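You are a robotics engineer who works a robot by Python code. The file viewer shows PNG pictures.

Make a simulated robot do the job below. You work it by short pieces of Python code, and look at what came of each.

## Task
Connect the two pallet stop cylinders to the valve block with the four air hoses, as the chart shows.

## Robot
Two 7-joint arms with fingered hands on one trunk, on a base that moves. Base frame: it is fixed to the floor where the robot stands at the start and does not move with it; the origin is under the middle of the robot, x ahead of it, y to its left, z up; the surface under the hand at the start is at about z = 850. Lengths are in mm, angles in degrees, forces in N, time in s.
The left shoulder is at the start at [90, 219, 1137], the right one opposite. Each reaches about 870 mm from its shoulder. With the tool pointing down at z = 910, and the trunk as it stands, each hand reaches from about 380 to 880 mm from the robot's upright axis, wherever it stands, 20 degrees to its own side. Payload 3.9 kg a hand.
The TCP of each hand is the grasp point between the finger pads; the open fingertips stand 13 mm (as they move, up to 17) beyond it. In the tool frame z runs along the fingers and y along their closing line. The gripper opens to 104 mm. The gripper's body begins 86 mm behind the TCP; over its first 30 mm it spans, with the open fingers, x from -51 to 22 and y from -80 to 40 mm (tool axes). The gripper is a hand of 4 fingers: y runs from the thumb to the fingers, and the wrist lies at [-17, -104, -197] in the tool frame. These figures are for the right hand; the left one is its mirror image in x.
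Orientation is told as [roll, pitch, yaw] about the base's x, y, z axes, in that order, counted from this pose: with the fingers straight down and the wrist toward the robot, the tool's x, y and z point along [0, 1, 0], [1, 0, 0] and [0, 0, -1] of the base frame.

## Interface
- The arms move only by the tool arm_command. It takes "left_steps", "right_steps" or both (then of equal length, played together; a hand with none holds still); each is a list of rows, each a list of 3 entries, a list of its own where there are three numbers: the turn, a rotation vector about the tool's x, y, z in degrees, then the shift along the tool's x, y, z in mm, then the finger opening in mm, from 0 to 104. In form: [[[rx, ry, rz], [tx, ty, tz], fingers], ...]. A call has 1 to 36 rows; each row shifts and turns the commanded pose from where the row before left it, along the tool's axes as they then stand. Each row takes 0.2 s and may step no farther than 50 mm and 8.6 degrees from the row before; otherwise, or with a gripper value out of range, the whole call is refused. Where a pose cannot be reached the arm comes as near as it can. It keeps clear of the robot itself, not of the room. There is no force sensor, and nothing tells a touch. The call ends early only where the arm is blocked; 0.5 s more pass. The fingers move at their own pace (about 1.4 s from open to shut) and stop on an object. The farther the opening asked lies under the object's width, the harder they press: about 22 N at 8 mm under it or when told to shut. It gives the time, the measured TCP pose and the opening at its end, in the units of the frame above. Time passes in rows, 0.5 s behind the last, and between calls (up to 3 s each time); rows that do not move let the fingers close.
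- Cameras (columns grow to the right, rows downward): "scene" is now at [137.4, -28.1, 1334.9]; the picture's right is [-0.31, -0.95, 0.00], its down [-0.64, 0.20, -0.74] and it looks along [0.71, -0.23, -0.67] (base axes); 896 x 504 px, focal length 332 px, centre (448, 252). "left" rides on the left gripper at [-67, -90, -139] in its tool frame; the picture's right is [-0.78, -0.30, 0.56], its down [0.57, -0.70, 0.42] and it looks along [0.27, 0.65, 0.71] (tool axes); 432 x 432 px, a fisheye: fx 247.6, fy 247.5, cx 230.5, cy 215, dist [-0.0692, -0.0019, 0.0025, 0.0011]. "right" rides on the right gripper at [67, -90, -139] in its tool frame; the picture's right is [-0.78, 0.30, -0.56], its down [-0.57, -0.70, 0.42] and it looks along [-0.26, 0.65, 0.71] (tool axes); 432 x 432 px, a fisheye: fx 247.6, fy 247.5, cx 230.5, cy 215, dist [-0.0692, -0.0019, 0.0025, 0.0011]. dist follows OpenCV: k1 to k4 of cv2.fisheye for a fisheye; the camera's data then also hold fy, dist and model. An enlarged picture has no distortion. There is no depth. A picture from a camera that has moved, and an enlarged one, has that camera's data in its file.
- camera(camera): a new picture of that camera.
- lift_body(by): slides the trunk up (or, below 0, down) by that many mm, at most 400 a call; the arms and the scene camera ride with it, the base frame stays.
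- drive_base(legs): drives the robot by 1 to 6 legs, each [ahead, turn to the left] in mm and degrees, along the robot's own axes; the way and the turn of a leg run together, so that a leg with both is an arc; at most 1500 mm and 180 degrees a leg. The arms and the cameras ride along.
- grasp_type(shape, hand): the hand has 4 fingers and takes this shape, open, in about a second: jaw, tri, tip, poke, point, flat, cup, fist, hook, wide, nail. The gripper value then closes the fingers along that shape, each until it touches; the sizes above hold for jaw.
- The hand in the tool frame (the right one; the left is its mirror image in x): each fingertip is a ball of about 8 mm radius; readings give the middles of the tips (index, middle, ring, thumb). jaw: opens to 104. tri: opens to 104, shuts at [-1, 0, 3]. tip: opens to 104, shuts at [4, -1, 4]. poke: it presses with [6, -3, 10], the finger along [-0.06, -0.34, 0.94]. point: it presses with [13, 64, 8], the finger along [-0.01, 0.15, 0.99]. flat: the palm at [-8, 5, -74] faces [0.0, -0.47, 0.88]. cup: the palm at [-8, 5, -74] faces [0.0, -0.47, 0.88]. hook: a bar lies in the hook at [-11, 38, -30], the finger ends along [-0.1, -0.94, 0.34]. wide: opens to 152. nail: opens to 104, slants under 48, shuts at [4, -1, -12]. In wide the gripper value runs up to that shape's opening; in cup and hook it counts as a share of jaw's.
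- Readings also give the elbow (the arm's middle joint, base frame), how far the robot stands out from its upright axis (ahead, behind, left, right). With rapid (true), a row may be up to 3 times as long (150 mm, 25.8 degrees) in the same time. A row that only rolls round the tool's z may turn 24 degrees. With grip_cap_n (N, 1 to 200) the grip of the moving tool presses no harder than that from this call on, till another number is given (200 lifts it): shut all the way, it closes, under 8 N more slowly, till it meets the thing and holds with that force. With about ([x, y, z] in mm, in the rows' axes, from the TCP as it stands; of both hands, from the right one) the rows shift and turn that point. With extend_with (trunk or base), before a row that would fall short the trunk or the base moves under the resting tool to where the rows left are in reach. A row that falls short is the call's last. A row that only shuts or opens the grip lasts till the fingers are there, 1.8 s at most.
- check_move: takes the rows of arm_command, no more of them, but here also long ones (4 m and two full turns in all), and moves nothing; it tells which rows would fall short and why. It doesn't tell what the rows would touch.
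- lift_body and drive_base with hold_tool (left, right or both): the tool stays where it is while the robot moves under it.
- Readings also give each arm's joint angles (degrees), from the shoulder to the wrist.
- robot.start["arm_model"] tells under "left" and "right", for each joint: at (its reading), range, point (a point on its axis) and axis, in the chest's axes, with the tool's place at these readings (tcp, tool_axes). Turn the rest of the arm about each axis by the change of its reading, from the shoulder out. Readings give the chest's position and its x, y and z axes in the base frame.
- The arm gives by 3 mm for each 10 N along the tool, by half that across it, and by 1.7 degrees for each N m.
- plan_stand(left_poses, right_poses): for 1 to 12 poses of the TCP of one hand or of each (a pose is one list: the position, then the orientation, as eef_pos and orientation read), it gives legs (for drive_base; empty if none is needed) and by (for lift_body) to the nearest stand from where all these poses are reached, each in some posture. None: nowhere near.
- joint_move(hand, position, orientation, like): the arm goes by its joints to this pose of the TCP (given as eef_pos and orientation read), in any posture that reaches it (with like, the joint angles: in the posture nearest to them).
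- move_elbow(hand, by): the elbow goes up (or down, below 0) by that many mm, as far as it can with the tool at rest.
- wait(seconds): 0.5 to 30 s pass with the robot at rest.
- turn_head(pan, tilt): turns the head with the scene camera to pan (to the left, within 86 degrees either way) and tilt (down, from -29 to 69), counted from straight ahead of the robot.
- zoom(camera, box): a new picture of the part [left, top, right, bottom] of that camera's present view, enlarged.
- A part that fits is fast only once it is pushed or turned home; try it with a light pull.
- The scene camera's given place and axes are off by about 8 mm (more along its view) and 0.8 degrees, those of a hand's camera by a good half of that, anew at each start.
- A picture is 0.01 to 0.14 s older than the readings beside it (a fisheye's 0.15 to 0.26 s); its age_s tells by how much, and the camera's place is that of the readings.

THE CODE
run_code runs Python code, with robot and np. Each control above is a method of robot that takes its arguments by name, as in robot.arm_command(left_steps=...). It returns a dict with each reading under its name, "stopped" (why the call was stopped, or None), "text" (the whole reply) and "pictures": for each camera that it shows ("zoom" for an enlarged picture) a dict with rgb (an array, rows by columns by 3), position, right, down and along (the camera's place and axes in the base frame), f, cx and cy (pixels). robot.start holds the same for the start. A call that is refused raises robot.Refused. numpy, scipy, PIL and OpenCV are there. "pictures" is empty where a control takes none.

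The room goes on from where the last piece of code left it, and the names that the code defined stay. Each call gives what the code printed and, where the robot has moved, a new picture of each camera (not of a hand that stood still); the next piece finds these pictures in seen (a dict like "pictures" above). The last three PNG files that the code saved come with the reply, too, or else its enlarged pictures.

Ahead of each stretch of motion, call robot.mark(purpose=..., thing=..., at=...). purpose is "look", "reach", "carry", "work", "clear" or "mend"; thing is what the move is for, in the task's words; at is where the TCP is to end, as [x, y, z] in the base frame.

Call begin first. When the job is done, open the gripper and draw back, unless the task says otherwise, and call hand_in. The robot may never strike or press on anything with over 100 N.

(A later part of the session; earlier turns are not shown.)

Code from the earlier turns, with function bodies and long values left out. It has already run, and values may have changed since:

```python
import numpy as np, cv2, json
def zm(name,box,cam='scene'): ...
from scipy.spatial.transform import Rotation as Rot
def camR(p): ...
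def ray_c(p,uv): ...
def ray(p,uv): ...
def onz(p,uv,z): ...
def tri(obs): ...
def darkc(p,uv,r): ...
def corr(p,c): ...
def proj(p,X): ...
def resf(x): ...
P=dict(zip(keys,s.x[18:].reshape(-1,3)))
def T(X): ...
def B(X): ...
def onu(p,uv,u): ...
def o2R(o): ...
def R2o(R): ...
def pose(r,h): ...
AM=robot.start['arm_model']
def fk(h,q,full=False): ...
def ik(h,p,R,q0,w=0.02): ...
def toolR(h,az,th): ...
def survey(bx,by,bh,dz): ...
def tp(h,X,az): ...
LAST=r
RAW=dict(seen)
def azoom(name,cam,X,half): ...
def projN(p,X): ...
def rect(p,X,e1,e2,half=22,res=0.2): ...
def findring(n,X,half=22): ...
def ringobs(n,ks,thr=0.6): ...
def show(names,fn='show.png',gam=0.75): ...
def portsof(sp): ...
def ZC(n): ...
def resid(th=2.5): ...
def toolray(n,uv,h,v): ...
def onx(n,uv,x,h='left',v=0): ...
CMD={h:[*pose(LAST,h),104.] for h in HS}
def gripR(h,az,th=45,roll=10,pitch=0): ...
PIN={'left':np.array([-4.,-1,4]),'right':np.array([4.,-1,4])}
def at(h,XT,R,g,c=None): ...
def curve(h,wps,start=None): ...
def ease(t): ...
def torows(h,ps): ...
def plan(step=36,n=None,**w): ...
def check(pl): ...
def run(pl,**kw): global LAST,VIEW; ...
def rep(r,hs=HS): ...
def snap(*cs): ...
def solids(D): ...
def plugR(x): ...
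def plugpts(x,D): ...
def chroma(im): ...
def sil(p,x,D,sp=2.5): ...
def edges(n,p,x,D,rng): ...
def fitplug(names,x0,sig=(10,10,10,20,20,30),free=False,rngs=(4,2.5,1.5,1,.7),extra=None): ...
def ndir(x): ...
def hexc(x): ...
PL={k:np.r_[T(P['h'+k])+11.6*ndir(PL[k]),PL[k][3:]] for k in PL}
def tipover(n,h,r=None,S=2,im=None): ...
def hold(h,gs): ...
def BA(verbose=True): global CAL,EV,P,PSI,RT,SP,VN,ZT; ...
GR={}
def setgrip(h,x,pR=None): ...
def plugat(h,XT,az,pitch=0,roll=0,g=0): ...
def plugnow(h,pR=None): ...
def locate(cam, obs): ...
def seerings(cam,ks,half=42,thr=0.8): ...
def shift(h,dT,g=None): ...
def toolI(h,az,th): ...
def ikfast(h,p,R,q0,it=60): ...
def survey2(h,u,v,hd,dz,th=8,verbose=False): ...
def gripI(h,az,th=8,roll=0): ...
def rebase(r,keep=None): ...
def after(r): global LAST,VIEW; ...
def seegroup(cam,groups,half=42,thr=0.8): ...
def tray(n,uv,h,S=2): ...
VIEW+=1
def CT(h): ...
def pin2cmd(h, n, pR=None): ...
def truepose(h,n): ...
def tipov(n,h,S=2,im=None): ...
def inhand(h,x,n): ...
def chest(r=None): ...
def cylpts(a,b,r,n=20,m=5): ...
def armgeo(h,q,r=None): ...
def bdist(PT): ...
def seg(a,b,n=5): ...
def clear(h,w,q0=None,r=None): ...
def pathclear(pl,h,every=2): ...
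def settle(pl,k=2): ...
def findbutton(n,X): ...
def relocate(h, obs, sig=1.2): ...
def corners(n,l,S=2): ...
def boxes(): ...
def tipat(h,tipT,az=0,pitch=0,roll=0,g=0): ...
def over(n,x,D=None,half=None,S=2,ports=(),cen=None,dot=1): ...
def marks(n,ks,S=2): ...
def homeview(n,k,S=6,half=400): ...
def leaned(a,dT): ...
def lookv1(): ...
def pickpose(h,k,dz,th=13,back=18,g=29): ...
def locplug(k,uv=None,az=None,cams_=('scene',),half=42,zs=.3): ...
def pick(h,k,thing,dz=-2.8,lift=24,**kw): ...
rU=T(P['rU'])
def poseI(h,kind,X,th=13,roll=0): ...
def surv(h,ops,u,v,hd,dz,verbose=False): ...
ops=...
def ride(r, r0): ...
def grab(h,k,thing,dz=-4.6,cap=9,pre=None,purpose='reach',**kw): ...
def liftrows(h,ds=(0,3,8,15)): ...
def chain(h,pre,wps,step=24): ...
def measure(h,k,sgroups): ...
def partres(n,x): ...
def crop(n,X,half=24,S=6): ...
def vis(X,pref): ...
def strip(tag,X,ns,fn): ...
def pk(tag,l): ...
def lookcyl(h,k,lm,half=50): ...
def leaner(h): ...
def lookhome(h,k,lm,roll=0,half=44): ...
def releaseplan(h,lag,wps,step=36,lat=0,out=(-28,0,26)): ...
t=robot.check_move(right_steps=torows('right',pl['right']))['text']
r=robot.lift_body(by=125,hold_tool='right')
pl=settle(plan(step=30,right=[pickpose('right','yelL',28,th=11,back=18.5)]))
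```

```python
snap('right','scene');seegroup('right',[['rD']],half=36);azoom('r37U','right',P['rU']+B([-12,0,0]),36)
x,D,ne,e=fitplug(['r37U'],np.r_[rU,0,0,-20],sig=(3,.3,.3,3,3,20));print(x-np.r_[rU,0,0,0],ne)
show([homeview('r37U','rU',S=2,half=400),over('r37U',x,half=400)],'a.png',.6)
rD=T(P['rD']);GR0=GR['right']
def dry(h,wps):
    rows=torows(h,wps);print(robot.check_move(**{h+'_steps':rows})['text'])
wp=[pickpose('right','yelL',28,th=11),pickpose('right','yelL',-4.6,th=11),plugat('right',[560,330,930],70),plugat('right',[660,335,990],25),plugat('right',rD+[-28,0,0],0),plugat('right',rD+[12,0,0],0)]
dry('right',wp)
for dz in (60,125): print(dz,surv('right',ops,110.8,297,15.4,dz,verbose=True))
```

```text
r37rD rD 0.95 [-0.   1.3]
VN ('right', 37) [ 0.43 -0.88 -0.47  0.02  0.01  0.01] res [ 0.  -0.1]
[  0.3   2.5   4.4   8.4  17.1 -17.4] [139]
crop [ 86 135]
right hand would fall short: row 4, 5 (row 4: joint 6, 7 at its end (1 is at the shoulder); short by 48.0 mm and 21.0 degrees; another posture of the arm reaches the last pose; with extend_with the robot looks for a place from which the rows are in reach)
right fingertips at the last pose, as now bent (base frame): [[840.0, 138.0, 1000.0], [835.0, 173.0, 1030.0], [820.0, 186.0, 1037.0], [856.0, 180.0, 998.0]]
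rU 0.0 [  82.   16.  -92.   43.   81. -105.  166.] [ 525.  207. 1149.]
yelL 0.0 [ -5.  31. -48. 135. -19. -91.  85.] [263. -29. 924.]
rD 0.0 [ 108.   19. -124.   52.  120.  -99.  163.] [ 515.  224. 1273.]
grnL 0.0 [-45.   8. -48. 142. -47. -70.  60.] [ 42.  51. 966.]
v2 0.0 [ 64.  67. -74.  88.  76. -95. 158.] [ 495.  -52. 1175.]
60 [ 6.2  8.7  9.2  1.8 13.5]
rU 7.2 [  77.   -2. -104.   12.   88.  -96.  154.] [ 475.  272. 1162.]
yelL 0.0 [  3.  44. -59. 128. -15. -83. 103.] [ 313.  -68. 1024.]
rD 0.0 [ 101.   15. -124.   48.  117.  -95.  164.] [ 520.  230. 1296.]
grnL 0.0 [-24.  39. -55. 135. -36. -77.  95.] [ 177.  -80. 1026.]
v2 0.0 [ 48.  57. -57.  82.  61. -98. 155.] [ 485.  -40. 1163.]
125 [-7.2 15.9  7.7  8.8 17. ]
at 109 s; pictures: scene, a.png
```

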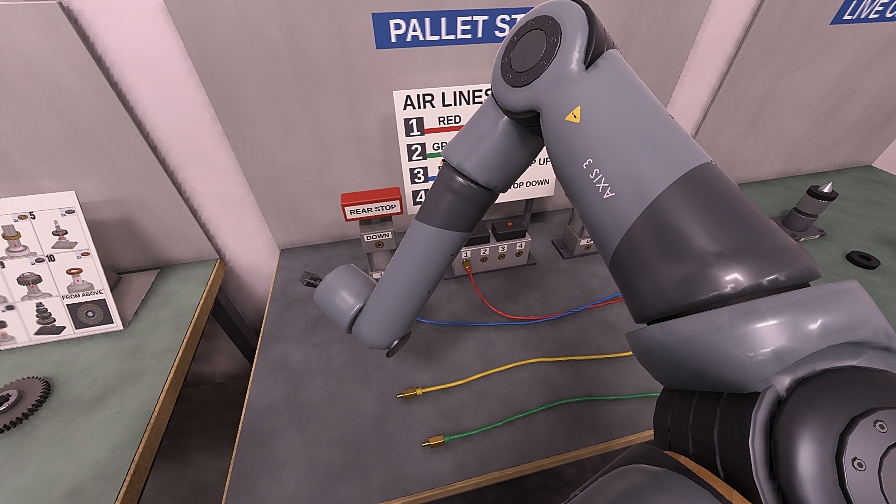

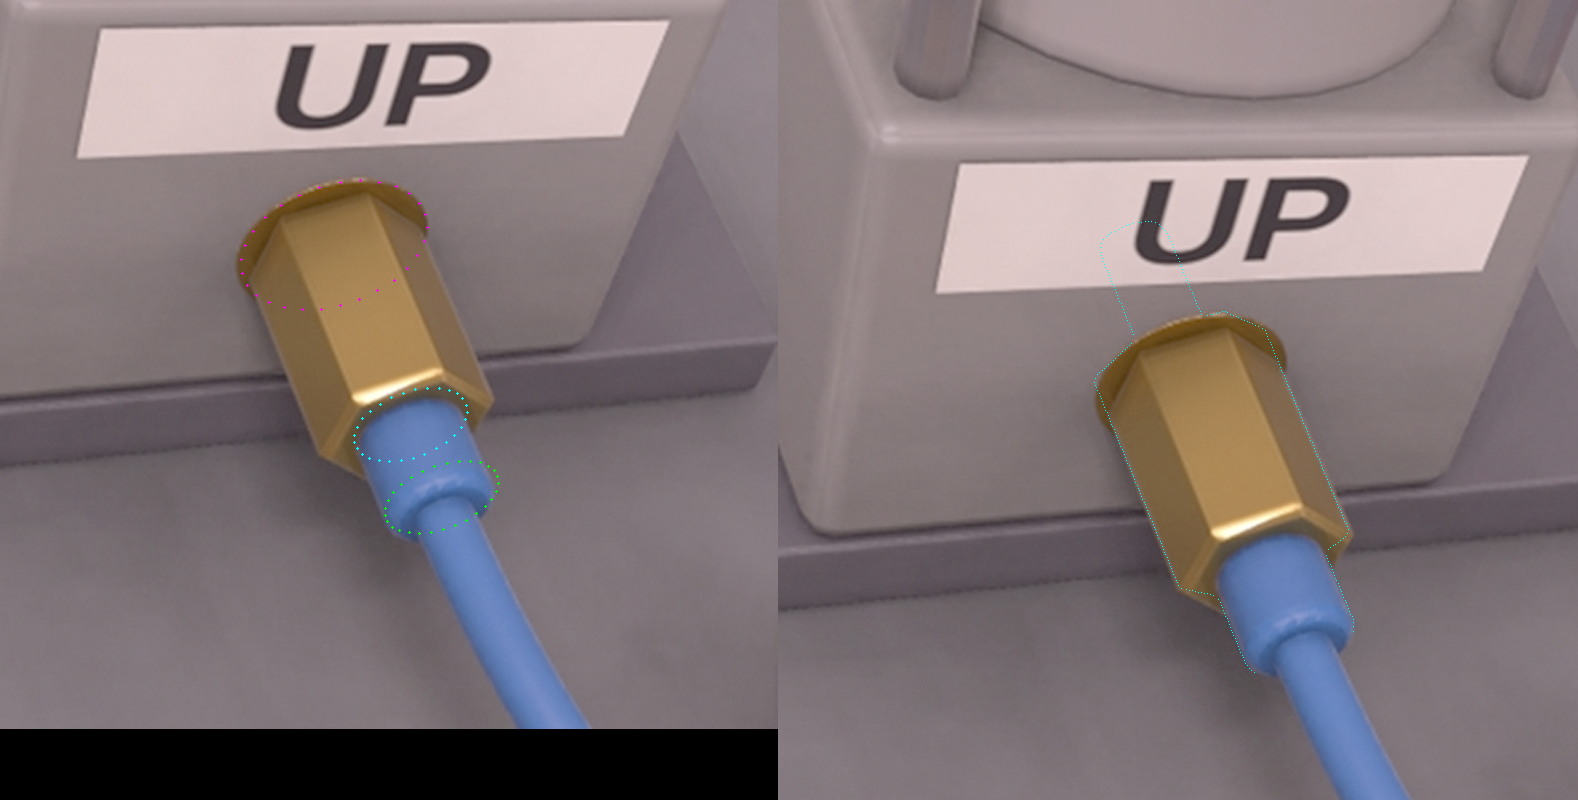

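```python
import inspect
snap('scene','right')
from PIL import Image
Image.fromarray(RAW['scene']['rgb']).resize((1792,1008),Image.BICUBIC).save('a.png')
Image.fromarray(RAW['right']['rgb']).resize((864,864),Image.BICUBIC).save('b.png')
rep(LAST)
```

```text
t 108.6 stopped None chest z 1247.1
  left pinchT [ 435.   770.1 1148.2] err [0. 0. 0.] rot [-0.12  0.07 -0.03] w 57.7 tips [-9.6, 36.5, 3.5] [-0.4, -37.5, 4.0] q [43.7, 140.9, -47.5, 143.9, 98.4, -32.2, 37.7] elb [  -2.9  710.9 1442.1]
  right pinchT [674.1 327.8 939. ] err [-1.3  1.3  0.9] rot [-0.42  0.14 -0.37] w 28.9 tips [8.7, 21.0, -11.9] [0.0, -23.2, -13.3] q [112.2, 38.2, -133.0, 118.1, 65.5, -65.1, 172.3] elb [ 523.9  134.1 1380.6]
at 109 s; pictures: a.png, b.png
```

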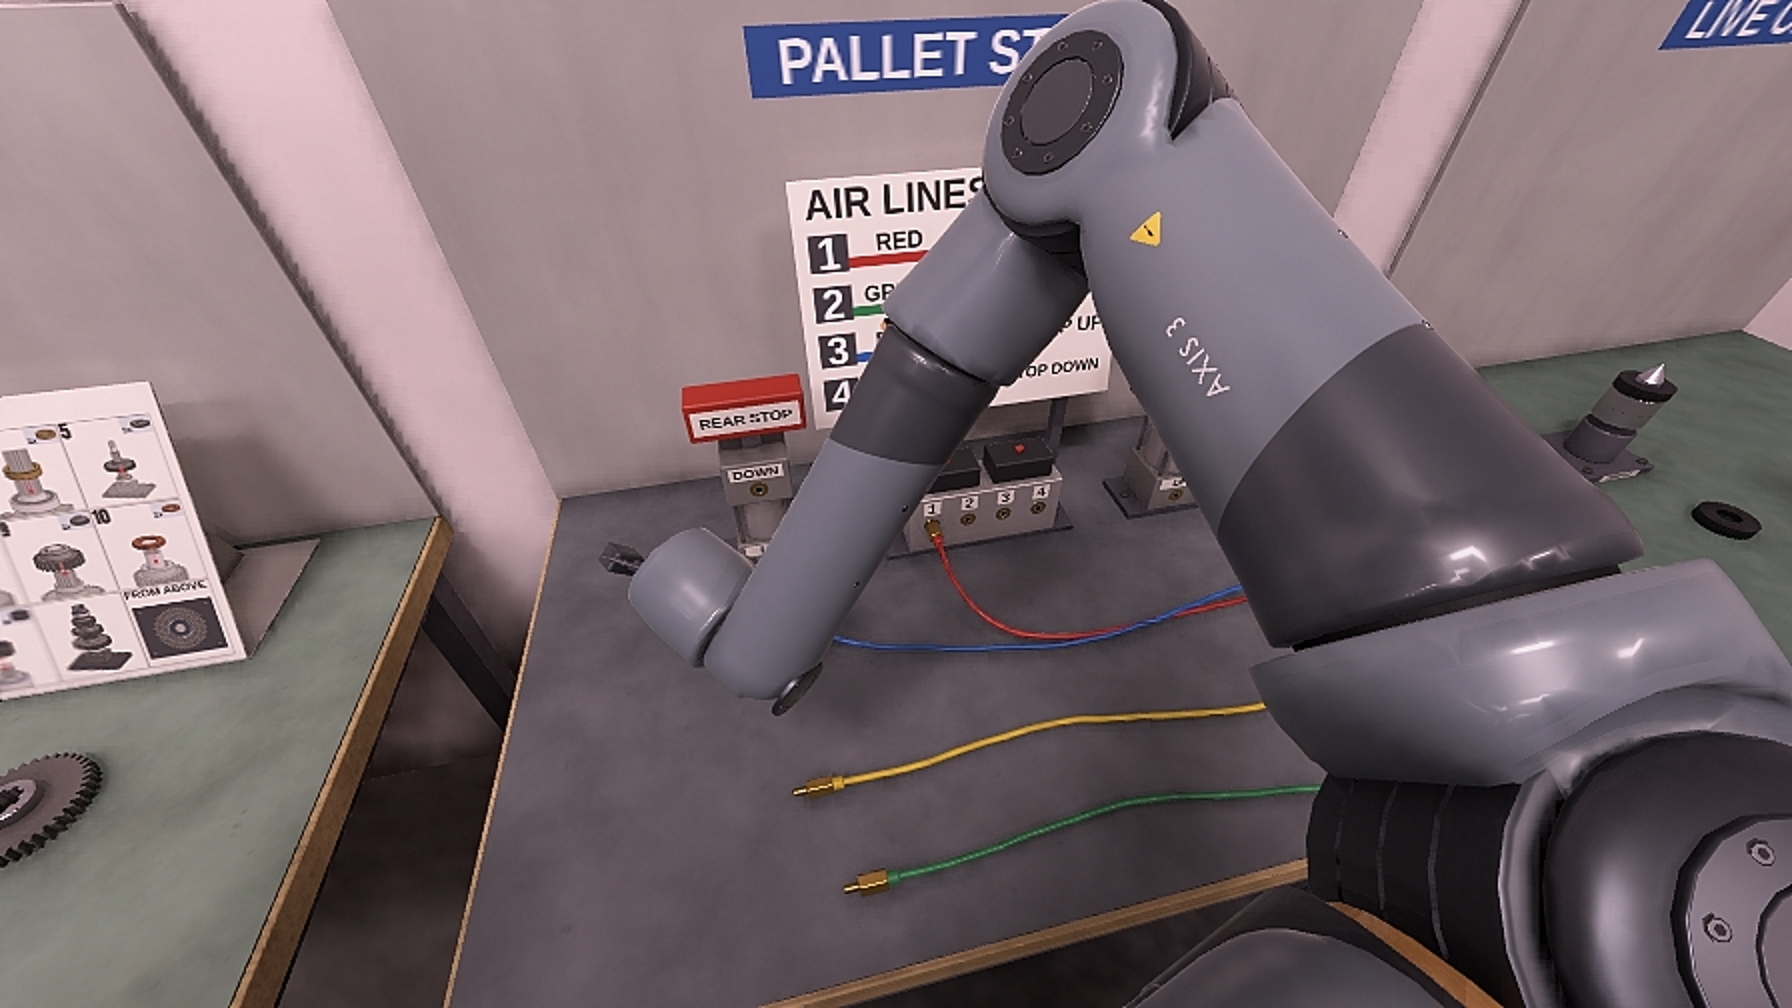

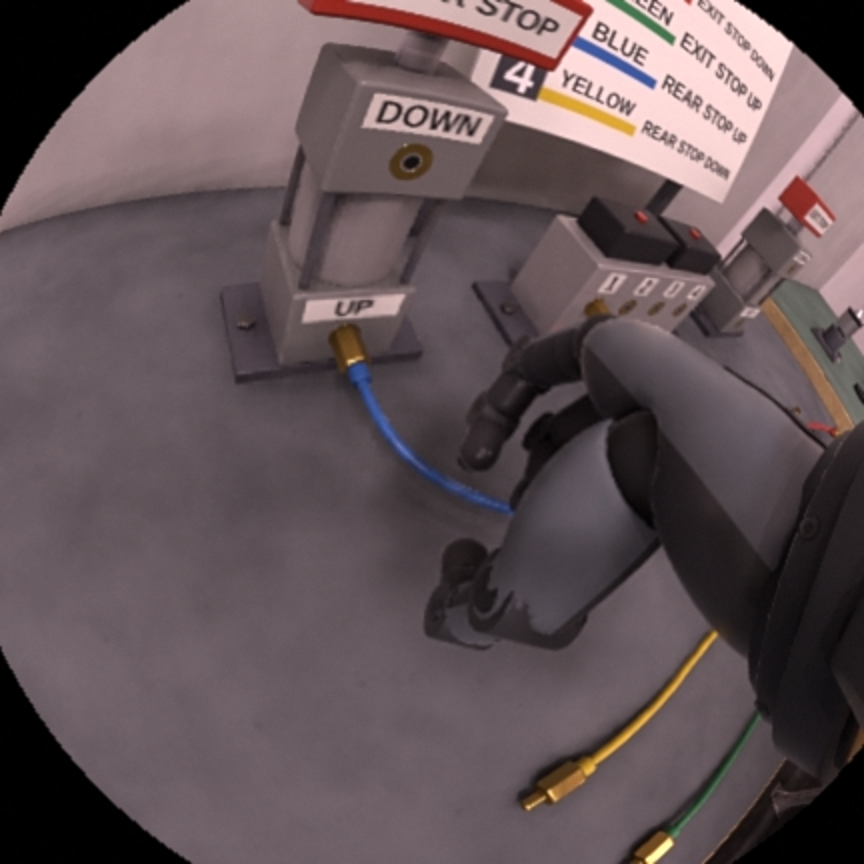

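```python
h='right'
print(AM[h]['range'])
c,Rc=chest(None)
q0=np.array(LAST[h+'_joint angles'])
for dz in (28,60,85):
    w=pickpose(h,'yelL',dz,th=11,back=18.5)
    for seed in ([3,44,-59,128,-15,-83,103],[40,60,-80,128,20,-85,110],[60,55,-90,128,40,-85,120],q0):
        q,e,m,pts=ikfast(h,Rc.T@(w[0]-c),Rc.T@w[1],seed,it=40)
        dev=[]
        for s in np.linspace(0,1,11):
            a,b=fk(h,q0+s*(q-q0))[:2];dev.append(T(c+Rc@(a+b@PIN[h])))
        dev=np.array(dev)
        print(dz,round(e,1),q.round(0),'elb',T(Rc@pts[3]+c).round(0),'path min z %.0f max u %.0f'%(dev[:,2].min(),dev[:,0].max()),dev[5].round(0))
```

```text
[[-66.0, 170.0], [-23.0, 147.0], [-147.0, 147.0], [2.0, 144.0], [-164.0, 164.0], [-115.0, 115.0], [-172.0, 172.0]]
28 0.0 [-12.  21. -45. 128. -28. -86.  79.] elb [216.   5. 973.] path min z 859 max u 674 [414. 521. 899.]
28 0.0 [  2.  40. -57. 131. -16. -91.  98.] elb [ 310.  -53. 1010.] path min z 862 max u 674 [476. 453. 873.]
28 0.0 [  9.  46. -63. 133. -11. -92. 106.] elb [ 347.  -66. 1034.] path min z 863 max u 674 [497. 427. 868.]
28 0.0 [ 17.  51. -69. 134.  -7. -92. 113.] elb [ 379.  -73. 1059.] path min z 864 max u 674 [515. 405. 865.]
60 0.0 [-15.  14. -43. 131. -32. -88.  70.] elb [196.  39. 966.] path min z 860 max u 674 [382. 541. 924.]
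60 0.0 [ -3.  32. -50. 134. -20. -95.  87.] elb [278. -27. 989.] path min z 866 max u 674 [443. 482. 894.]
60 0.0 [  3.  39. -55. 135. -14. -96.  95.] elb [ 315.  -48. 1009.] path min z 868 max u 674 [467. 456. 886.]
60 0.0 [ 12.  47. -61. 137.  -8. -97. 106.] elb [ 359.  -66. 1040.] path min z 871 max u 674 [493. 424. 881.]
85 0.0 [-17.   5. -41. 133. -35. -90.  61.] elb [179.  76. 963.] path min z 859 max u 674 [351. 559. 947.]
85 0.0 [-12.  13. -43. 134. -31. -93.  68.] elb [208.  45. 963.] path min z 863 max u 674 [378. 538. 932.]
85 0.0 [-11.  15. -44. 134. -29. -94.  70.] elb [217.  36. 964.] path min z 865 max u 674 [386. 532. 928.]
85 0.0 [ -7.  22. -46. 136. -25. -97.  77.] elb [247.   9. 971.] path min z 868 max u 674 [410. 510. 917.]
at 109 s; pictures: none, as the robot has not moved
```

```python
def selfm(h,w,q0,n=30,sg=-1,ds=6):
    c,Rc=chest(None);p=Rc.T@(w[0]-c);R=Rc.T@w[1];q=np.array(q0,float);out=[];lo,hi=np.array(AM[h]['range']).T
    for k in range(n):
        for i in range(6):
            a,b,pts,ax=fk(h,q,True);e=np.r_[(p-a)/200,Rot.from_matrix(R@b.T).as_rotvec()];J=np.r_[np.cross(ax,a-pts).T/200,ax.T]
            q=q+np.degrees(np.linalg.pinv(J)@e)
        out.append((q.copy(),T(Rc@pts[3]+c)));nv=np.linalg.svd(J)[2][-1]
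        if k==0:
            dz=(fk(h,q+nv,True)[2][3]-pts[3])[2];nv=nv*np.sign(dz)*sg
        elif nv@pv<0: nv=-nv
        pv=nv;q=q+ds*nv
    return out
for q,e in selfm(h,CMD[h],q0,n=16,ds=12): print(q.round(0),e.round(0))
print('rD')
wD=poseI(h,'put',T(P['rD']),th=11)
q,e,m,pts=ikfast(h,Rc.T@(wD[0]-c),Rc.T@wD[1],[101,15,-124,48,117,-95,164],it=40)
for q_,e in selfm(h,wD,q,n=8,ds=12,sg=1)[::-1]+selfm(h,wD,q,n=12,ds=12): print(q_.round(0),e.round(0))
```

```text
[ 112.   38. -133.  118.   64.  -65.  173.] [ 525.  131. 1380.]
[ 106.   43. -127.  118.   61.  -70.  170.] [ 533.  106. 1358.]
[ 100.   46. -121.  118.   58.  -76.  167.] [ 539.   84. 1333.]
[  93.   49. -114.  118.   54.  -81.  164.] [ 541.   65. 1307.]
[  86.   50. -107.  118.   51.  -86.  160.] [ 540.   49. 1279.]
[  79.   51. -100.  117.   47.  -90.  157.] [ 537.   36. 1252.]
[ 72.  51. -93. 117.  43. -94. 153.] [ 532.   26. 1223.]
[ 65.  50. -86. 116.  39. -98. 149.] [ 525.   19. 1195.]
[  58.   48.  -80.  115.   34. -101.  145.] [ 515.   15. 1166.]
[  52.   46.  -73.  114.   29. -104.  140.] [ 503.   14. 1138.]
[  46.   43.  -67.  113.   24. -106.  136.] [ 489.   16. 1110.]
[  41.   39.  -62.  112.   18. -108.  130.] [ 473.   22. 1084.]
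[  36.   35.  -57.  110.   12. -110.  125.] [ 456.   30. 1059.]
[  31.   30.  -52.  109.    5. -110.  119.] [ 437.   42. 1038.]
[  27.   25.  -47.  107.   -2. -110.  113.] [ 417.   56. 1018.]
[  24.   20.  -43.  106.   -9. -110.  107.] [ 397.   73. 1002.]
rD
[ 104.   -5. -175.   33.  170.  -90.  146.] [ 480.  297. 1273.]
[ 105.   -2. -167.   35.  162.  -90.  148.] [ 485.  291. 1281.]
[ 105.    1. -159.   37.  154.  -90.  151.] [ 490.  283. 1288.]
[ 105.    4. -151.   39.  146.  -90.  153.] [ 496.  274. 1293.]
[ 104.    7. -143.   41.  138.  -91.  156.] [ 503.  263. 1296.]
[ 103.   10. -136.   43.  130.  -93.  158.] [ 510.  252. 1296.]
[ 101.   13. -128.   44.  122.  -95.  161.] [ 516.  239. 1293.]
[  99.   16. -120.   46.  115.  -98.  163.] [ 522.  227. 1288.]
[  99.   16. -120.   46.  115.  -98.  163.] [ 522.  227. 1288.]
[  96.   18. -113.   47.  107. -100.  164.] [ 527.  216. 1279.]
[  93.   19. -105.   47.   99. -103.  165.] [ 531.  207. 1268.]
[  89.   20.  -97.   48.   92. -107.  165.] [ 533.  199. 1255.]
[  86.   20.  -89.   48.   84. -110.  165.] [ 534.  194. 1241.]
[  82.   20.  -82.   47.   76. -113.  165.] [ 533.  192. 1226.]
[  79.   19.  -74.   46.   68. -116.  163.] [ 531.  192. 1212.]
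[  76.   17.  -67.   45.   60. -118.  161.] [ 527.  195. 1198.]
[  74.   15.  -60.   44.   51. -120.  159.] [ 522.  201. 1186.]
[  72.   12.  -53.   42.   43. -121.  156.] [ 516.  208. 1177.]
[  70.    9.  -46.   39.   34. -122.  153.] [ 511.  216. 1170.]
[  69.    7.  -39.   37.   25. -122.  150.] [ 505.  225. 1165.]
at 109 s; pictures: none, as the robot has not moved
```

```python
print(GR[h][0],T(CMD[h][1]@GR[h][1][:,0]))
GRsave=dict(GR)
wp=pickpose(h,'yelL',0,th=11,back=18.5)
xg=PL['yelL'].copy();xg[4]=5;xg[5]=0;xg[2]+=1.5
setgrip(h,xg,wp[:2])
pD=T(P['rD'])
base=[pickpose(h,'yelL',28,th=11,back=18.5),wp]
for mid in ([[600,330,930,60],[700,328,985,25]],[[620,330,940,75],[720,326,992,35]],[[600,330,960,45],[700,328,995,10]],[[650,330,960,80],[750,326,995,40]]):
    w=base+[plugat(h,m[:3],m[3]) for m in mid]+[plugat(h,pD+[-28,0,0],0),plugat(h,pD+[10,0,0],0)]
    print(mid);dry(h,w)
```

```text
[17.3 -7.8 -9.1] [0.4 0.9 0.1]
[[600, 330, 930, 60], [700, 328, 985, 25]]
right hand would fall short: row 5 (row 5: joint 6, 7 at its end (1 is at the shoulder); short by 57.0 mm and 20.0 degrees; another posture of the arm reaches the last pose; with extend_with the robot looks for a place from which the rows are in reach)
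right fingertips at the last pose, as now bent (base frame): [[838.0, 140.0, 997.0], [828.0, 174.0, 1028.0], [812.0, 185.0, 1034.0], [849.0, 184.0, 996.0]]
[[620, 330, 940, 75], [720, 326, 992, 35]]
every row is in reach
right fingertips at the last pose, as now bent (base frame): [[838.0, 140.0, 997.0], [828.0, 174.0, 1028.0], [811.0, 185.0, 1034.0], [849.0, 184.0, 996.0]]
[[600, 330, 960, 45], [700, 328, 995, 10]]
right hand would fall short: row 4, 5 (row 4: joint 6, 7 at its end (1 is at the shoulder); short by 88.0 mm and 31.0 degrees; another posture of the arm reaches the last pose; with extend_with the robot looks for a place from which the rows are in reach)
right fingertips at the last pose, as now bent (base frame): [[838.0, 140.0, 997.0], [828.0, 174.0, 1028.0], [811.0, 185.0, 1034.0], [849.0, 184.0, 996.0]]
[[650, 330, 960, 80], [750, 326, 995, 40]]
every row is in reach
right fingertips at the last pose, as now bent (base frame): [[838.0, 140.0, 997.0], [828.0, 174.0, 1028.0], [811.0, 185.0, 1034.0], [849.0, 184.0, 996.0]]
at 109 s; pictures: scene
```

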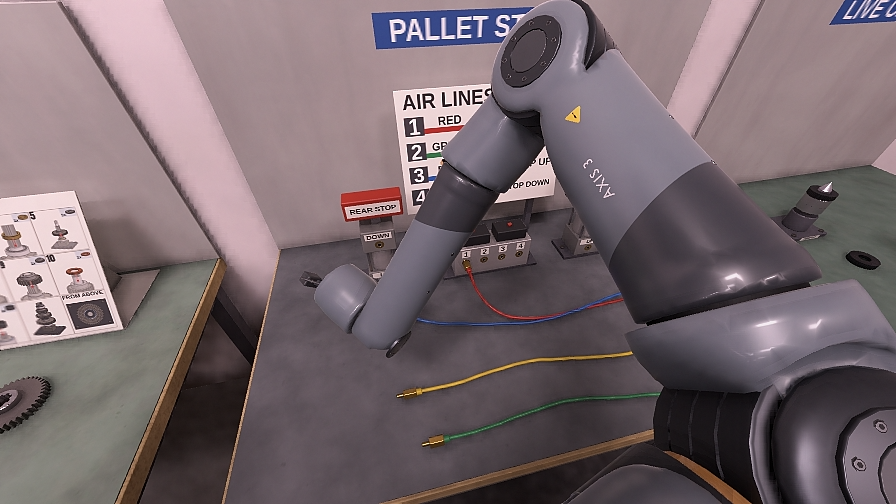

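```python
GR.update(GRsave)
w=pickpose(h,'yelL',28,th=11,back=18.5)
pl=settle(plan(step=36,right=[w]))
pathclear(pl,h);print(len(pl[h]))
robot.mark(purpose='reach',thing='yellow hose, left plug',at=list(pickpose(h,'yelL',0,th=11,back=18.5)[0]))
r=run(pl);snap('right','scene')
x0=PL['yelL'].copy();n='r%df'%VIEW;azoom(n,h,B(hexc(x0)),45);pin2cmd(h,n)
x,D,ne,e=fitplug([n],x0,sig=(4,4,.3,8,2,15));print(x0,x,ne,round(e,2))
show([tipov(n,h,im=over(n,x,half=432))],'a.png',.6)
```

```text
clear {'arm': (180.0, 'rup'), 'cam': (180.6, 'rup'), 'hand': (96.3, 'rup')} ik err 0 end q [-12.  22. -46. 128. -28. -86.  79.]
9
t 110.5 stopped None chest z 1247.6
  right pinchT [531.1 298.6 886.7] err [-1.5  1.4  1. ] rot [ 0.18  0.26 -0.42] w 28.9 tips [8.7, 21.0, -11.9] [0.0, -23.2, -13.3] q [85.0, 54.2, -130.1, 138.5, 17.1, -80.1, 162.5] elb [ 533.9   23.6 1274.6]
[533.  315.8 857.4  88.3  -2.6   2.8] [533.4 314.5 857.3  90.7   1.2   0.5] [190] 0.28
at 111 s; pictures: scene, right, a.png
```

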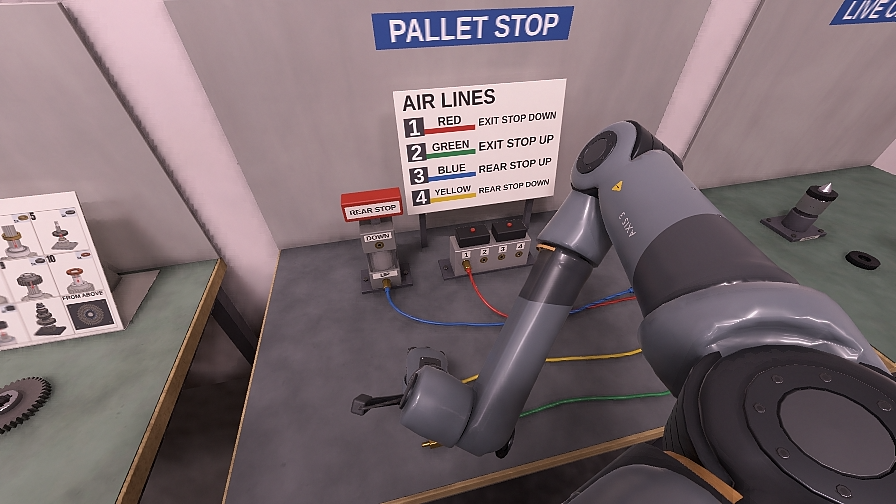

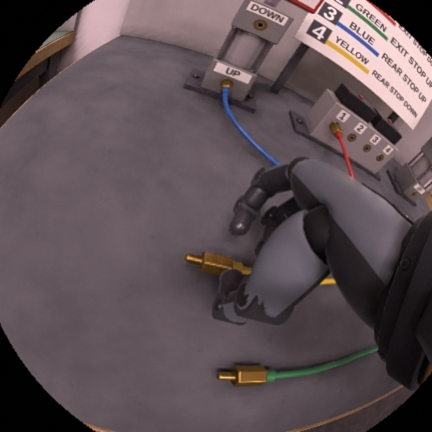

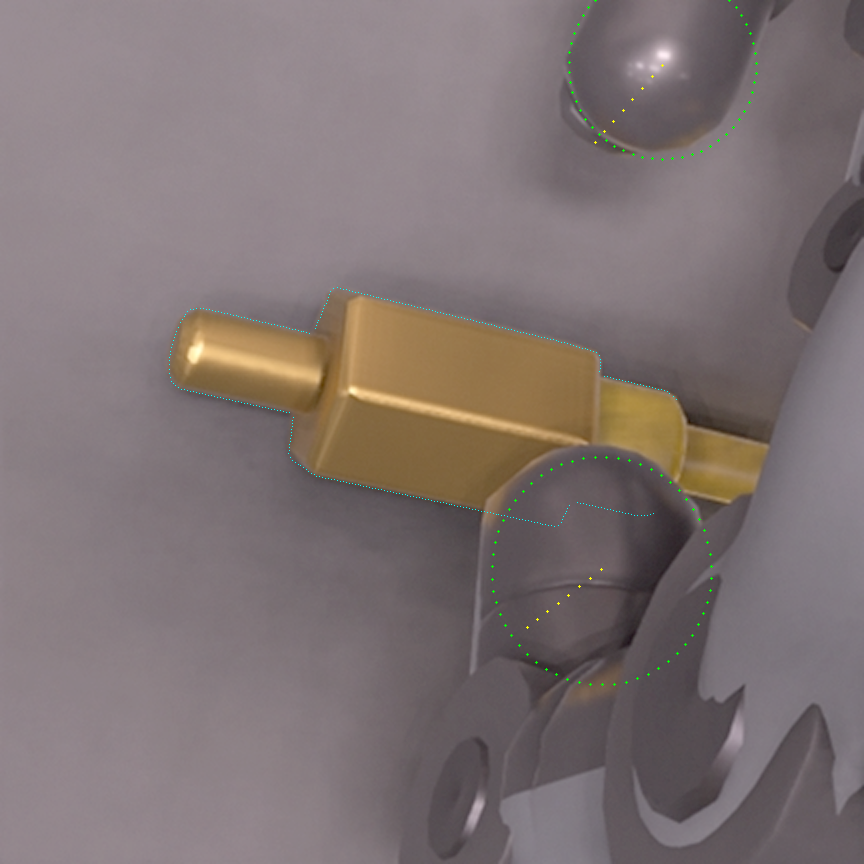

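```python
PL['yelL']=np.r_[x[:4],0,0];x=grab(h,'yelL','yellow hose, left plug',th=11,back=19)
```

```text
t 113.5 stopped None chest z 1248.7
  right pinchT [530.7 297.  857.9] err [-3.   1.6  4.8] rot [ 0.09  0.39 -0.17] w 15.4 tips [8.0, 12.3, -11.6] [0.7, -17.7, -15.2] q [72.4, 55.6, -123.8, 133.6, 9.6, -80.4, 155.5] elb [ 525.3   -3.3 1225.1]
[531.4 312.8 851.7  93.5   0.3  -4.5] [215] 0.46
  tips in plug frame [array([-17.3, -14.8,   1.3]), array([-16.1,  16.2,   3.2])] origin in tool [19.8 -6.9 -8.2] dir [ 0.941 -0.29   0.175] roll -4.5
at 113 s; pictures: scene, right, a.png
```

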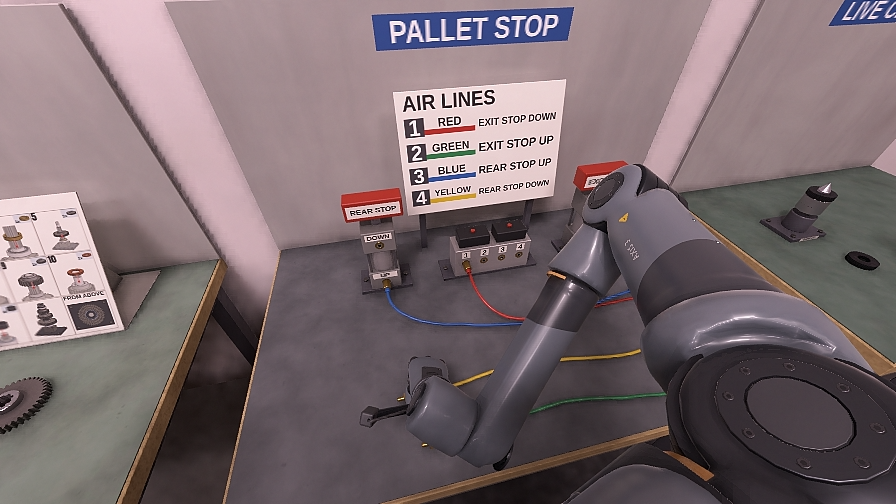

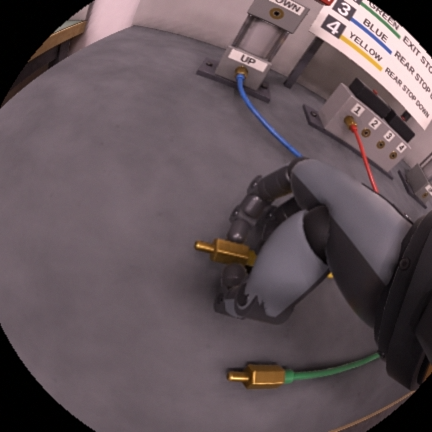

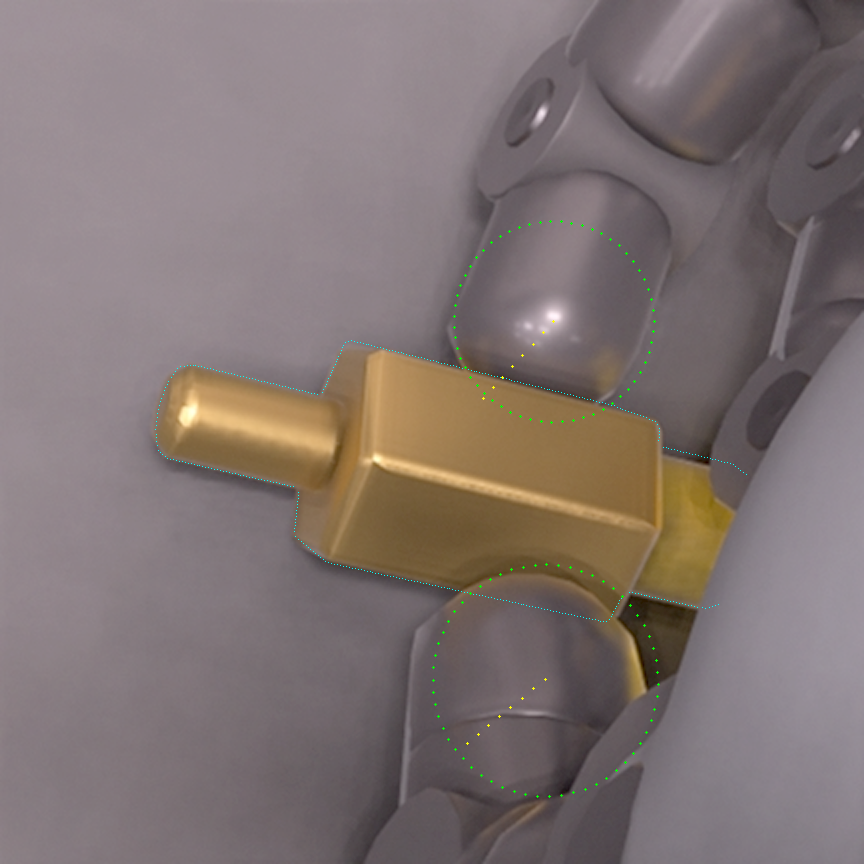

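```python
robot.mark(purpose='reach',thing='yellow hose, left plug',at=list(CMD[h][0]))
r=run({h:hold(h,[0,0])},grip_cap_n=20);snap(h)
def ingrip(h,sig=(2,2,3,8,10,25)):
    x0=plugnow(h);n='%s%df'%(h[0],VIEW);azoom(n,h,B(x0[:3]-8*ndir(x0)),45);pin2cmd(h,n)
    best=None
    for dr in (0,-20,20):
        y=x0.copy();y[5]+=dr;o=fitplug([n],y,sig=sig)
        if best is None or sum(o[2])/o[3]**.3>sum(best[2])/best[3]**.3:best=o
    x,D,ne,e=best;print(x,ne,round(e,2));inhand(h,x,n)
    show([tipov(n,h,im=over(n,x,half=432))],'a.png',.6);return x
x=ingrip(h)
```

```text
t 114.3 stopped None chest z 1248.8
  right pinchT [530.8 298.8 857.9] err [-2.9  3.3  4.8] rot [ 0.07  0.29 -0.17] w 11.6 tips [7.9, 8.8, -13.5] [-0.4, -16.1, -13.7] q [72.4, 55.6, -123.7, 133.6, 9.7, -80.5, 155.5] elb [ 525.3   -3.3 1225.1]
[530.1 312.1 853.   95.7   0.3 -11.8] [193] 0.37
  tips in plug frame [array([-16.5, -12.1,   1.9]), array([-16.1,  14.1,   0.3])] origin in tool [19.  -8.  -9.6] dir [ 0.929 -0.326  0.173] roll -11.8
at 114 s; pictures: scene, right, a.png
```

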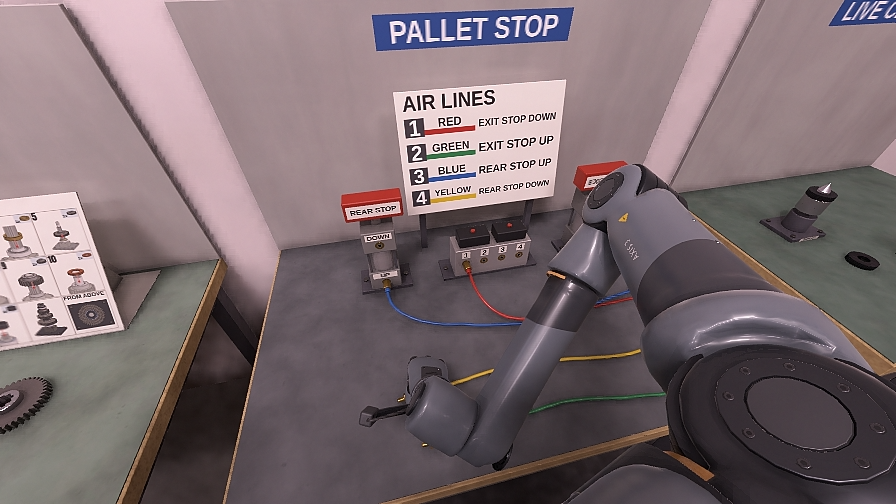

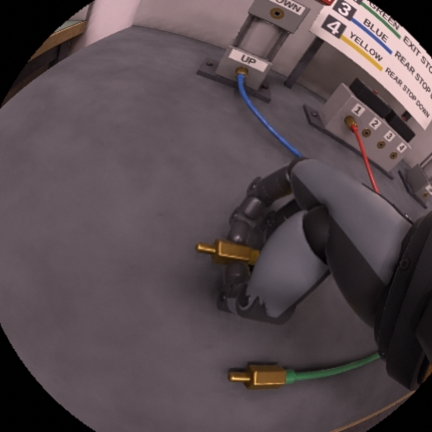

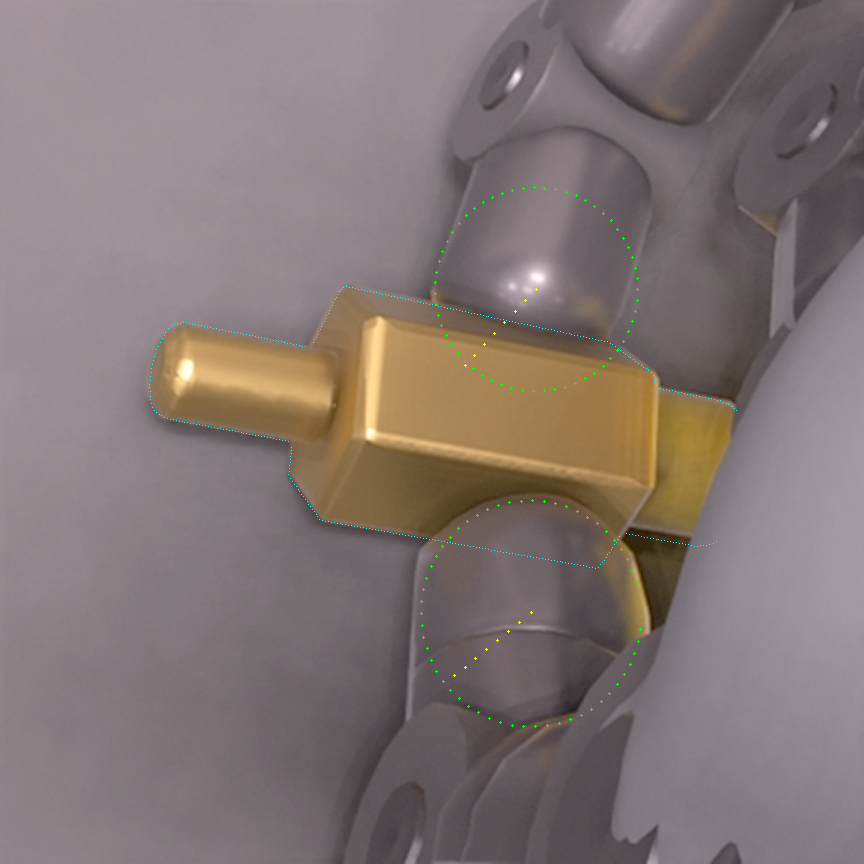

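```python
xg=x.copy();xg[4]=4;setgrip(h,xg)
wps=[plugat(h,[560,318,895],92),plugat(h,[640,326,955],76),plugat(h,[725,326,990],36),plugat(h,pD+[-30,0,0],0)]
pl=settle(chain(h,liftrows(h),wps,step=30));print(len(pl[h]));check(pl);pathclear(pl,h)
for d in (0,8): print(clear(h,plugat(h,pD+[d,0,0],0),[99,16,-120,46,115,-98,163]))
```

```text
31
right hand would fall short: row 24 (row 24: joint 6, 7 at its end (1 is at the shoulder); short by 3.0 mm and 5.0 degrees; another posture of the arm reaches the last pose; with extend_with the robot looks for a place from which the rows are in reach)
right fingertips at the last pose, as now bent (base frame): [[803.0, 158.0, 999.0], [789.0, 181.0, 1038.0], [774.0, 194.0, 1043.0], [809.0, 183.0, 998.0]]
clear {'arm': (48.7, 'rhead'), 'cam': (31.2, 'rhead'), 'hand': (26.4, 'rup')} ik err 8.2 end q [  68.  -23.   42.   38.  -70. -115.  131.]
(array([ 100.8,   13.6, -126.6,   45.9,  121.2,  -97.2,  165. ]), np.float64(0.0), 'arm', (21.0, 'rhead'), 'cam', (35.2, 'rhead'), 'hand', (-0.2, 'rup'))
(array([  97.5,   13. , -122. ,   41. ,  115.9,  -99.9,  163.5]), np.float64(0.0), 'arm', (14.2, 'rhead'), 'cam', (38.5, 'rhead'), 'hand', (-5.6, 'rup'))
at 114 s; pictures: scene
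```

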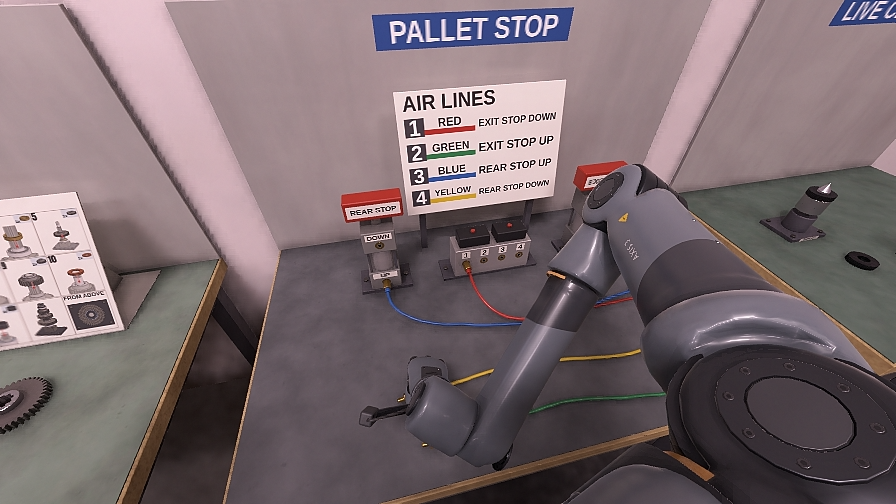

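```python
c,Rc=chest(None)
def bestm(h,w,seed,dz=0):
    global LAST
    c,Rc=chest(None);c=c+[0,0,dz];q=np.array(seed,float);lo,hi=np.array(AM[h]['range']).T
    p=Rc.T@(w[0]-c);R=Rc.T@w[1];out=[]
    for sg in (1,-1):
        q=np.array(seed,float)
        for k in range(14):
            for i in range(12 if k==0 else 4):
                a,b,pts,ax=fk(h,q,True);e=np.r_[(p-a)/200,Rot.from_matrix(R@b.T).as_rotvec()];J=np.r_[np.cross(ax,a-pts).T/200,ax.T]
                n_=np.linalg.norm(e);q=q+np.degrees(np.linalg.pinv(J,1e-3)@(e*min(1,.3/(n_+1e-9))))
            out.append((np.minimum(q-lo,hi-q).min(),q.copy()));nv=np.linalg.svd(J)[2][-1]
            nv=nv*np.sign(nv[2])*sg;q=q+8*nv
    return max(out,key=lambda o:o[0])
for u,z,az in ((700,995,30),(740,995,30),(740,995,15),(760,995,20),(760,995,10),(775,995,10),(775,995,0),(790,995,0),(805,995,0),(815,995,0)):
    w=plugat(h,[u,321,z],az);print(u,z,az,[ (round(o[0],1),o[1].round(0)) for o in [bestm(h,w,[99,16,-120,46,115,-98,163],dz) for dz in (0,40)]])
```

```text
700 995 30 [(np.float64(4.7), array([ 129.,   19., -141.,  102.,  121.,  -64.,  167.])), (np.float64(2.1), array([ 125.,   15., -142.,   99.,  119.,  -61.,  170.]))]
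740 995 30 [(np.float64(8.0), array([ 123.,   22., -139.,   93.,  116.,  -69.,  163.])), (np.float64(6.4), array([ 118.,   18., -140.,   91.,  115.,  -66.,  166.]))]
740 995 15 [(np.float64(5.8), array([ 121.,   16., -141.,   82.,  130.,  -75.,  166.])), (np.float64(4.3), array([ 116.,   13., -142.,   79.,  129.,  -73.,  168.]))]
760 995 20 [(np.float64(8.5), array([ 118.,   19., -138.,   81.,  123.,  -76.,  163.])), (np.float64(7.0), array([ 114.,   16., -139.,   79.,  122.,  -73.,  165.]))]
760 995 10 [(np.float64(6.2), array([ 117.,   14., -141.,   73.,  133.,  -80.,  165.])), (np.float64(5.2), array([ 112.,   11., -142.,   70.,  132.,  -78.,  166.]))]
775 995 10 [(np.float64(7.4), array([ 113.,   16., -137.,   68.,  128.,  -83.,  165.])), (np.float64(6.4), array([ 108.,   13., -138.,   65.,  127.,  -81.,  166.]))]
775 995 0 [(np.float64(5.4), array([ 111.,   11., -140.,   58.,  137.,  -88.,  167.])), (np.float64(4.9), array([ 106.,    9., -141.,   54.,  136.,  -87.,  167.]))]
790 995 0 [(np.float64(6.3), array([ 107.,   12., -136.,   52.,  132.,  -92.,  166.])), (np.float64(6.2), array([ 101.,    9., -137.,   48.,  131.,  -90.,  166.]))]
805 995 0 [(np.float64(9.9), array([ 103.,   10., -136.,   44.,  131.,  -95.,  162.])), (np.float64(10.1), array([  97.,    6., -137.,   37.,  130.,  -94.,  162.]))]
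815 995 0 [(np.float64(11.6), array([  99.,    9., -131.,   37.,  125.,  -98.,  160.])), (np.float64(14.0), array([  91.,    4., -131.,   26.,  122.,  -98.,  158.]))]
at 114 s; pictures: none, as the robot has not moved
```

```python
for roll in (-12,0,12,22):
    print('roll',roll)
    for u,z,az in ((740,995,25),(775,995,0),(812,995,0)):
        w=plugat(h,[u,321,z],az,0,roll);o=bestm(h,w,[99,16,-120,46,115,-98,163]);S=selfm(h,w,o[1],n=9,ds=12)
        print('  ',u,az,round(o[0],1),o[1].round(0),'j7 max',round(max(s[0][6] for s in S)),'j6 there',round(max(S,key=lambda s:s[0][6])[0][5]),clear(h,w,o[1])[2:])
```

```text
roll -12
   740 25 3.1 [ 121.   12. -140.   86.  118.  -79.  169.] j7 max 175 j6 there -105 ('arm', (116.7, 'rhead'), 'cam', (79.2, 'rhead'), 'hand', (63.0, 'rup'))
   775 0 5.4 [ 103.    4. -139.   45.  130. -102.  167.] j7 max 174 j6 there -117 ('arm', (51.8, 'rhead'), 'cam', (35.6, 'rhead'), 'hand', (26.3, 'rup'))
   812 0 1.3 [  85.   -5. -116.    8.   98. -114.  152.] j7 max 178 j6 there -114 ('arm', (26.6, 'rhead'), 'cam', (42.8, 'rhead'), 'hand', (-5.0, 'rup'))
roll 0
   740 25 7.0 [ 122.   21. -138.   90.  120.  -72.  165.] j7 max 172 j6 there -97 ('arm', (108.0, 'rhead'), 'cam', (63.9, 'rhead'), 'hand', (62.2, 'rup'))
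   775 0 5.4 [ 111.   11. -140.   58.  137.  -88.  167.] j7 max 178 j6 there -113 ('arm', (49.4, 'rhead'), 'cam', (30.8, 'rhead'), 'hand', (26.1, 'rup'))
   812 0 10.8 [ 101.    8. -136.   39.  130.  -96.  160.] j7 max 160 j6 there -96 ('arm', (14.4, 'rhead'), 'cam', (37.9, 'rhead'), 'hand', (-5.0, 'rup'))
roll 12
   740 25 11.1 [ 121.   29. -136.   93.  121.  -66.  160.] j7 max 167 j6 there -90 ('arm', (99.7, 'rhead'), 'cam', (55.1, 'rhead'), 'hand', (62.0, 'rup'))
   775 0 6.0 [ 115.   20. -137.   69.  139.  -77.  166.] j7 max 179 j6 there -104 ('arm', (51.9, 'rhead'), 'cam', (39.1, 'rhead'), 'hand', (24.6, 'rup'))
   812 0 10.4 [ 107.   19. -133.   54.  133.  -84.  162.] j7 max 171 j6 there -104 ('arm', (20.8, 'rhead'), 'cam', (42.8, 'rhead'), 'hand', (-6.4, 'rup'))
roll 22
   740 25 16.3 [ 117.   39. -130.   95.  119.  -64.  156.] j7 max 163 j6 there -88 ('arm', (91.6, 'rhead'), 'cam', (53.1, 'rhead'), 'hand', (62.0, 'rup'))
   775 0 7.9 [ 116.   28. -136.   75.  139.  -69.  164.] j7 max 179 j6 there -100 ('arm', (54.4, 'rhead'), 'cam', (46.1, 'rhead'), 'hand', (24.4, 'rup'))
   812 0 11.8 [ 111.   24. -135.   62.  140.  -74.  158.] j7 max 171 j6 there -98 ('arm', (26.3, 'rhead'), 'cam', (50.4, 'rhead'), 'hand', (-7.6, 'rup'))
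at 114 s; pictures: none, as the robot has not moved
```

```python
def tryw(wps,extra,step=30):
    pl=chain(h,liftrows(h),wps,step=step);n=len(pl[h]);rows=torows(h,pl[h]+extra)
    if len(rows)>36: rows=torows(h,(pl[h][::-1][::2][::-1])+extra);n=-n
    t=robot.check_move(**{h+'_steps':rows})['text'].split('\n')[0];return n,t[:150]
for rm,re,ue,aze in ((15,0,-30,0),(15,10,-30,0),(15,10,-22,4),(0,0,-22,4),(22,15,-26,0),(0,10,-26,0),(-10,0,-26,0)):
    wps=[plugat(h,[560,318,895],92),plugat(h,[650,326,955],78,0,rm*.7),plugat(h,[738,326,990],40,0,rm),plugat(h,pD+[ue,0,0],aze,0,re)]
    print(rm,re,ue,aze,tryw(wps,[plugat(h,pD+[-10,0,0],0,0,re),plugat(h,pD+[10,0,0],0,0,re)]))
```

```text
15 0 -30 0 (31, 'every row is in reach')
15 10 -30 0 (30, 'every row is in reach')
15 10 -22 4 (29, 'every row is in reach')
0 0 -22 4 (29, 'every row is in reach')
22 15 -26 0 (30, 'every row is in reach')
0 10 -26 0 (30, 'every row is in reach')
-10 0 -26 0 (30, 'every row is in reach')
at 114 s; pictures: scene
```

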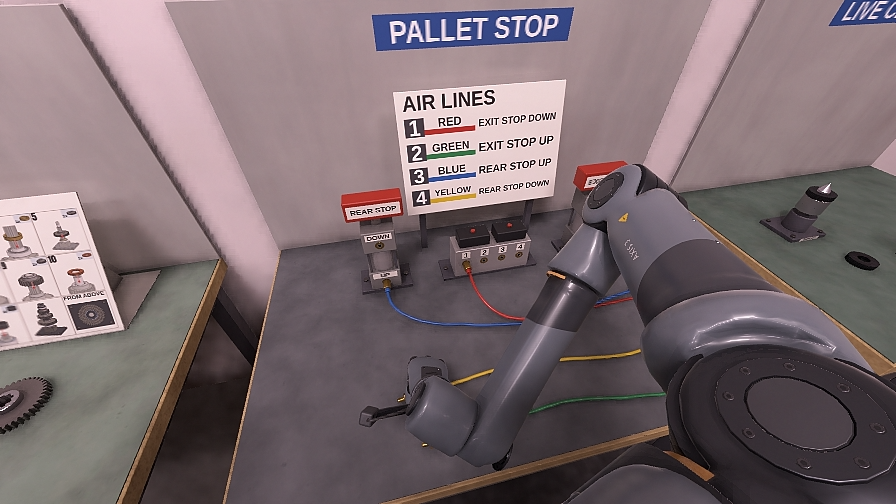

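```python
wps=[plugat(h,[560,318,895],92),plugat(h,[650,326,955],78,0,7),plugat(h,[738,326,990],41,0,10),plugat(h,pD+[-26,0,0],2,0,8)]
pl=settle(chain(h,liftrows(h,(1,4,9,16)),wps,step=30));check(pl);pathclear(pl,h)
robot.mark(purpose='carry',thing='yellow hose, left plug to REAR STOP DOWN',at=list(plugat(h,pD,0,0,8)[0]))
r=run(pl,grip_cap_n=20);snap(h,'scene')
x=ingrip(h);print('tip-port',x[:3]+13*ndir(x)-pD)
```

```text
every row is in reach
right fingertips at the last pose, as now bent (base frame): [[807.0, 156.0, 997.0], [792.0, 174.0, 1038.0], [776.0, 185.0, 1045.0], [812.0, 182.0, 1000.0]]
clear {'arm': (48.8, 'rhead'), 'cam': (35.7, 'rhead'), 'hand': (23.1, 'rup')} ik err 1.3 end q [  65.  -23.   39.   46.  -63. -114.  125.]
t 120.8 stopped None chest z 1248.9
  right pinchT [762.2 318.3 995.8] err [-0.  -0.3 -0.5] rot [0.08 0.92 3.34] w 10.2 tips [8.2, 9.6, -12.2] [-0.4, -16.1, -13.7] q [75.7, 32.2, -72.7, 71.6, 75.4, -115.0, 172.8] elb [ 542.9  124.7 1219.4]
[776.9 319.3 992.9   3.4   8.1 -12.2] [149] 0.45
  tips in plug frame [array([-14.1, -11.2,   4.5]), array([-12.9,  15.8,   7.8])] origin in tool [17.7 -5.6 -7.4] dir [ 0.933 -0.358 -0.031] roll -12.2
tip-port [-14.9  -1.   -0.7]
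at 122 s; pictures: scene, right, a.png
```

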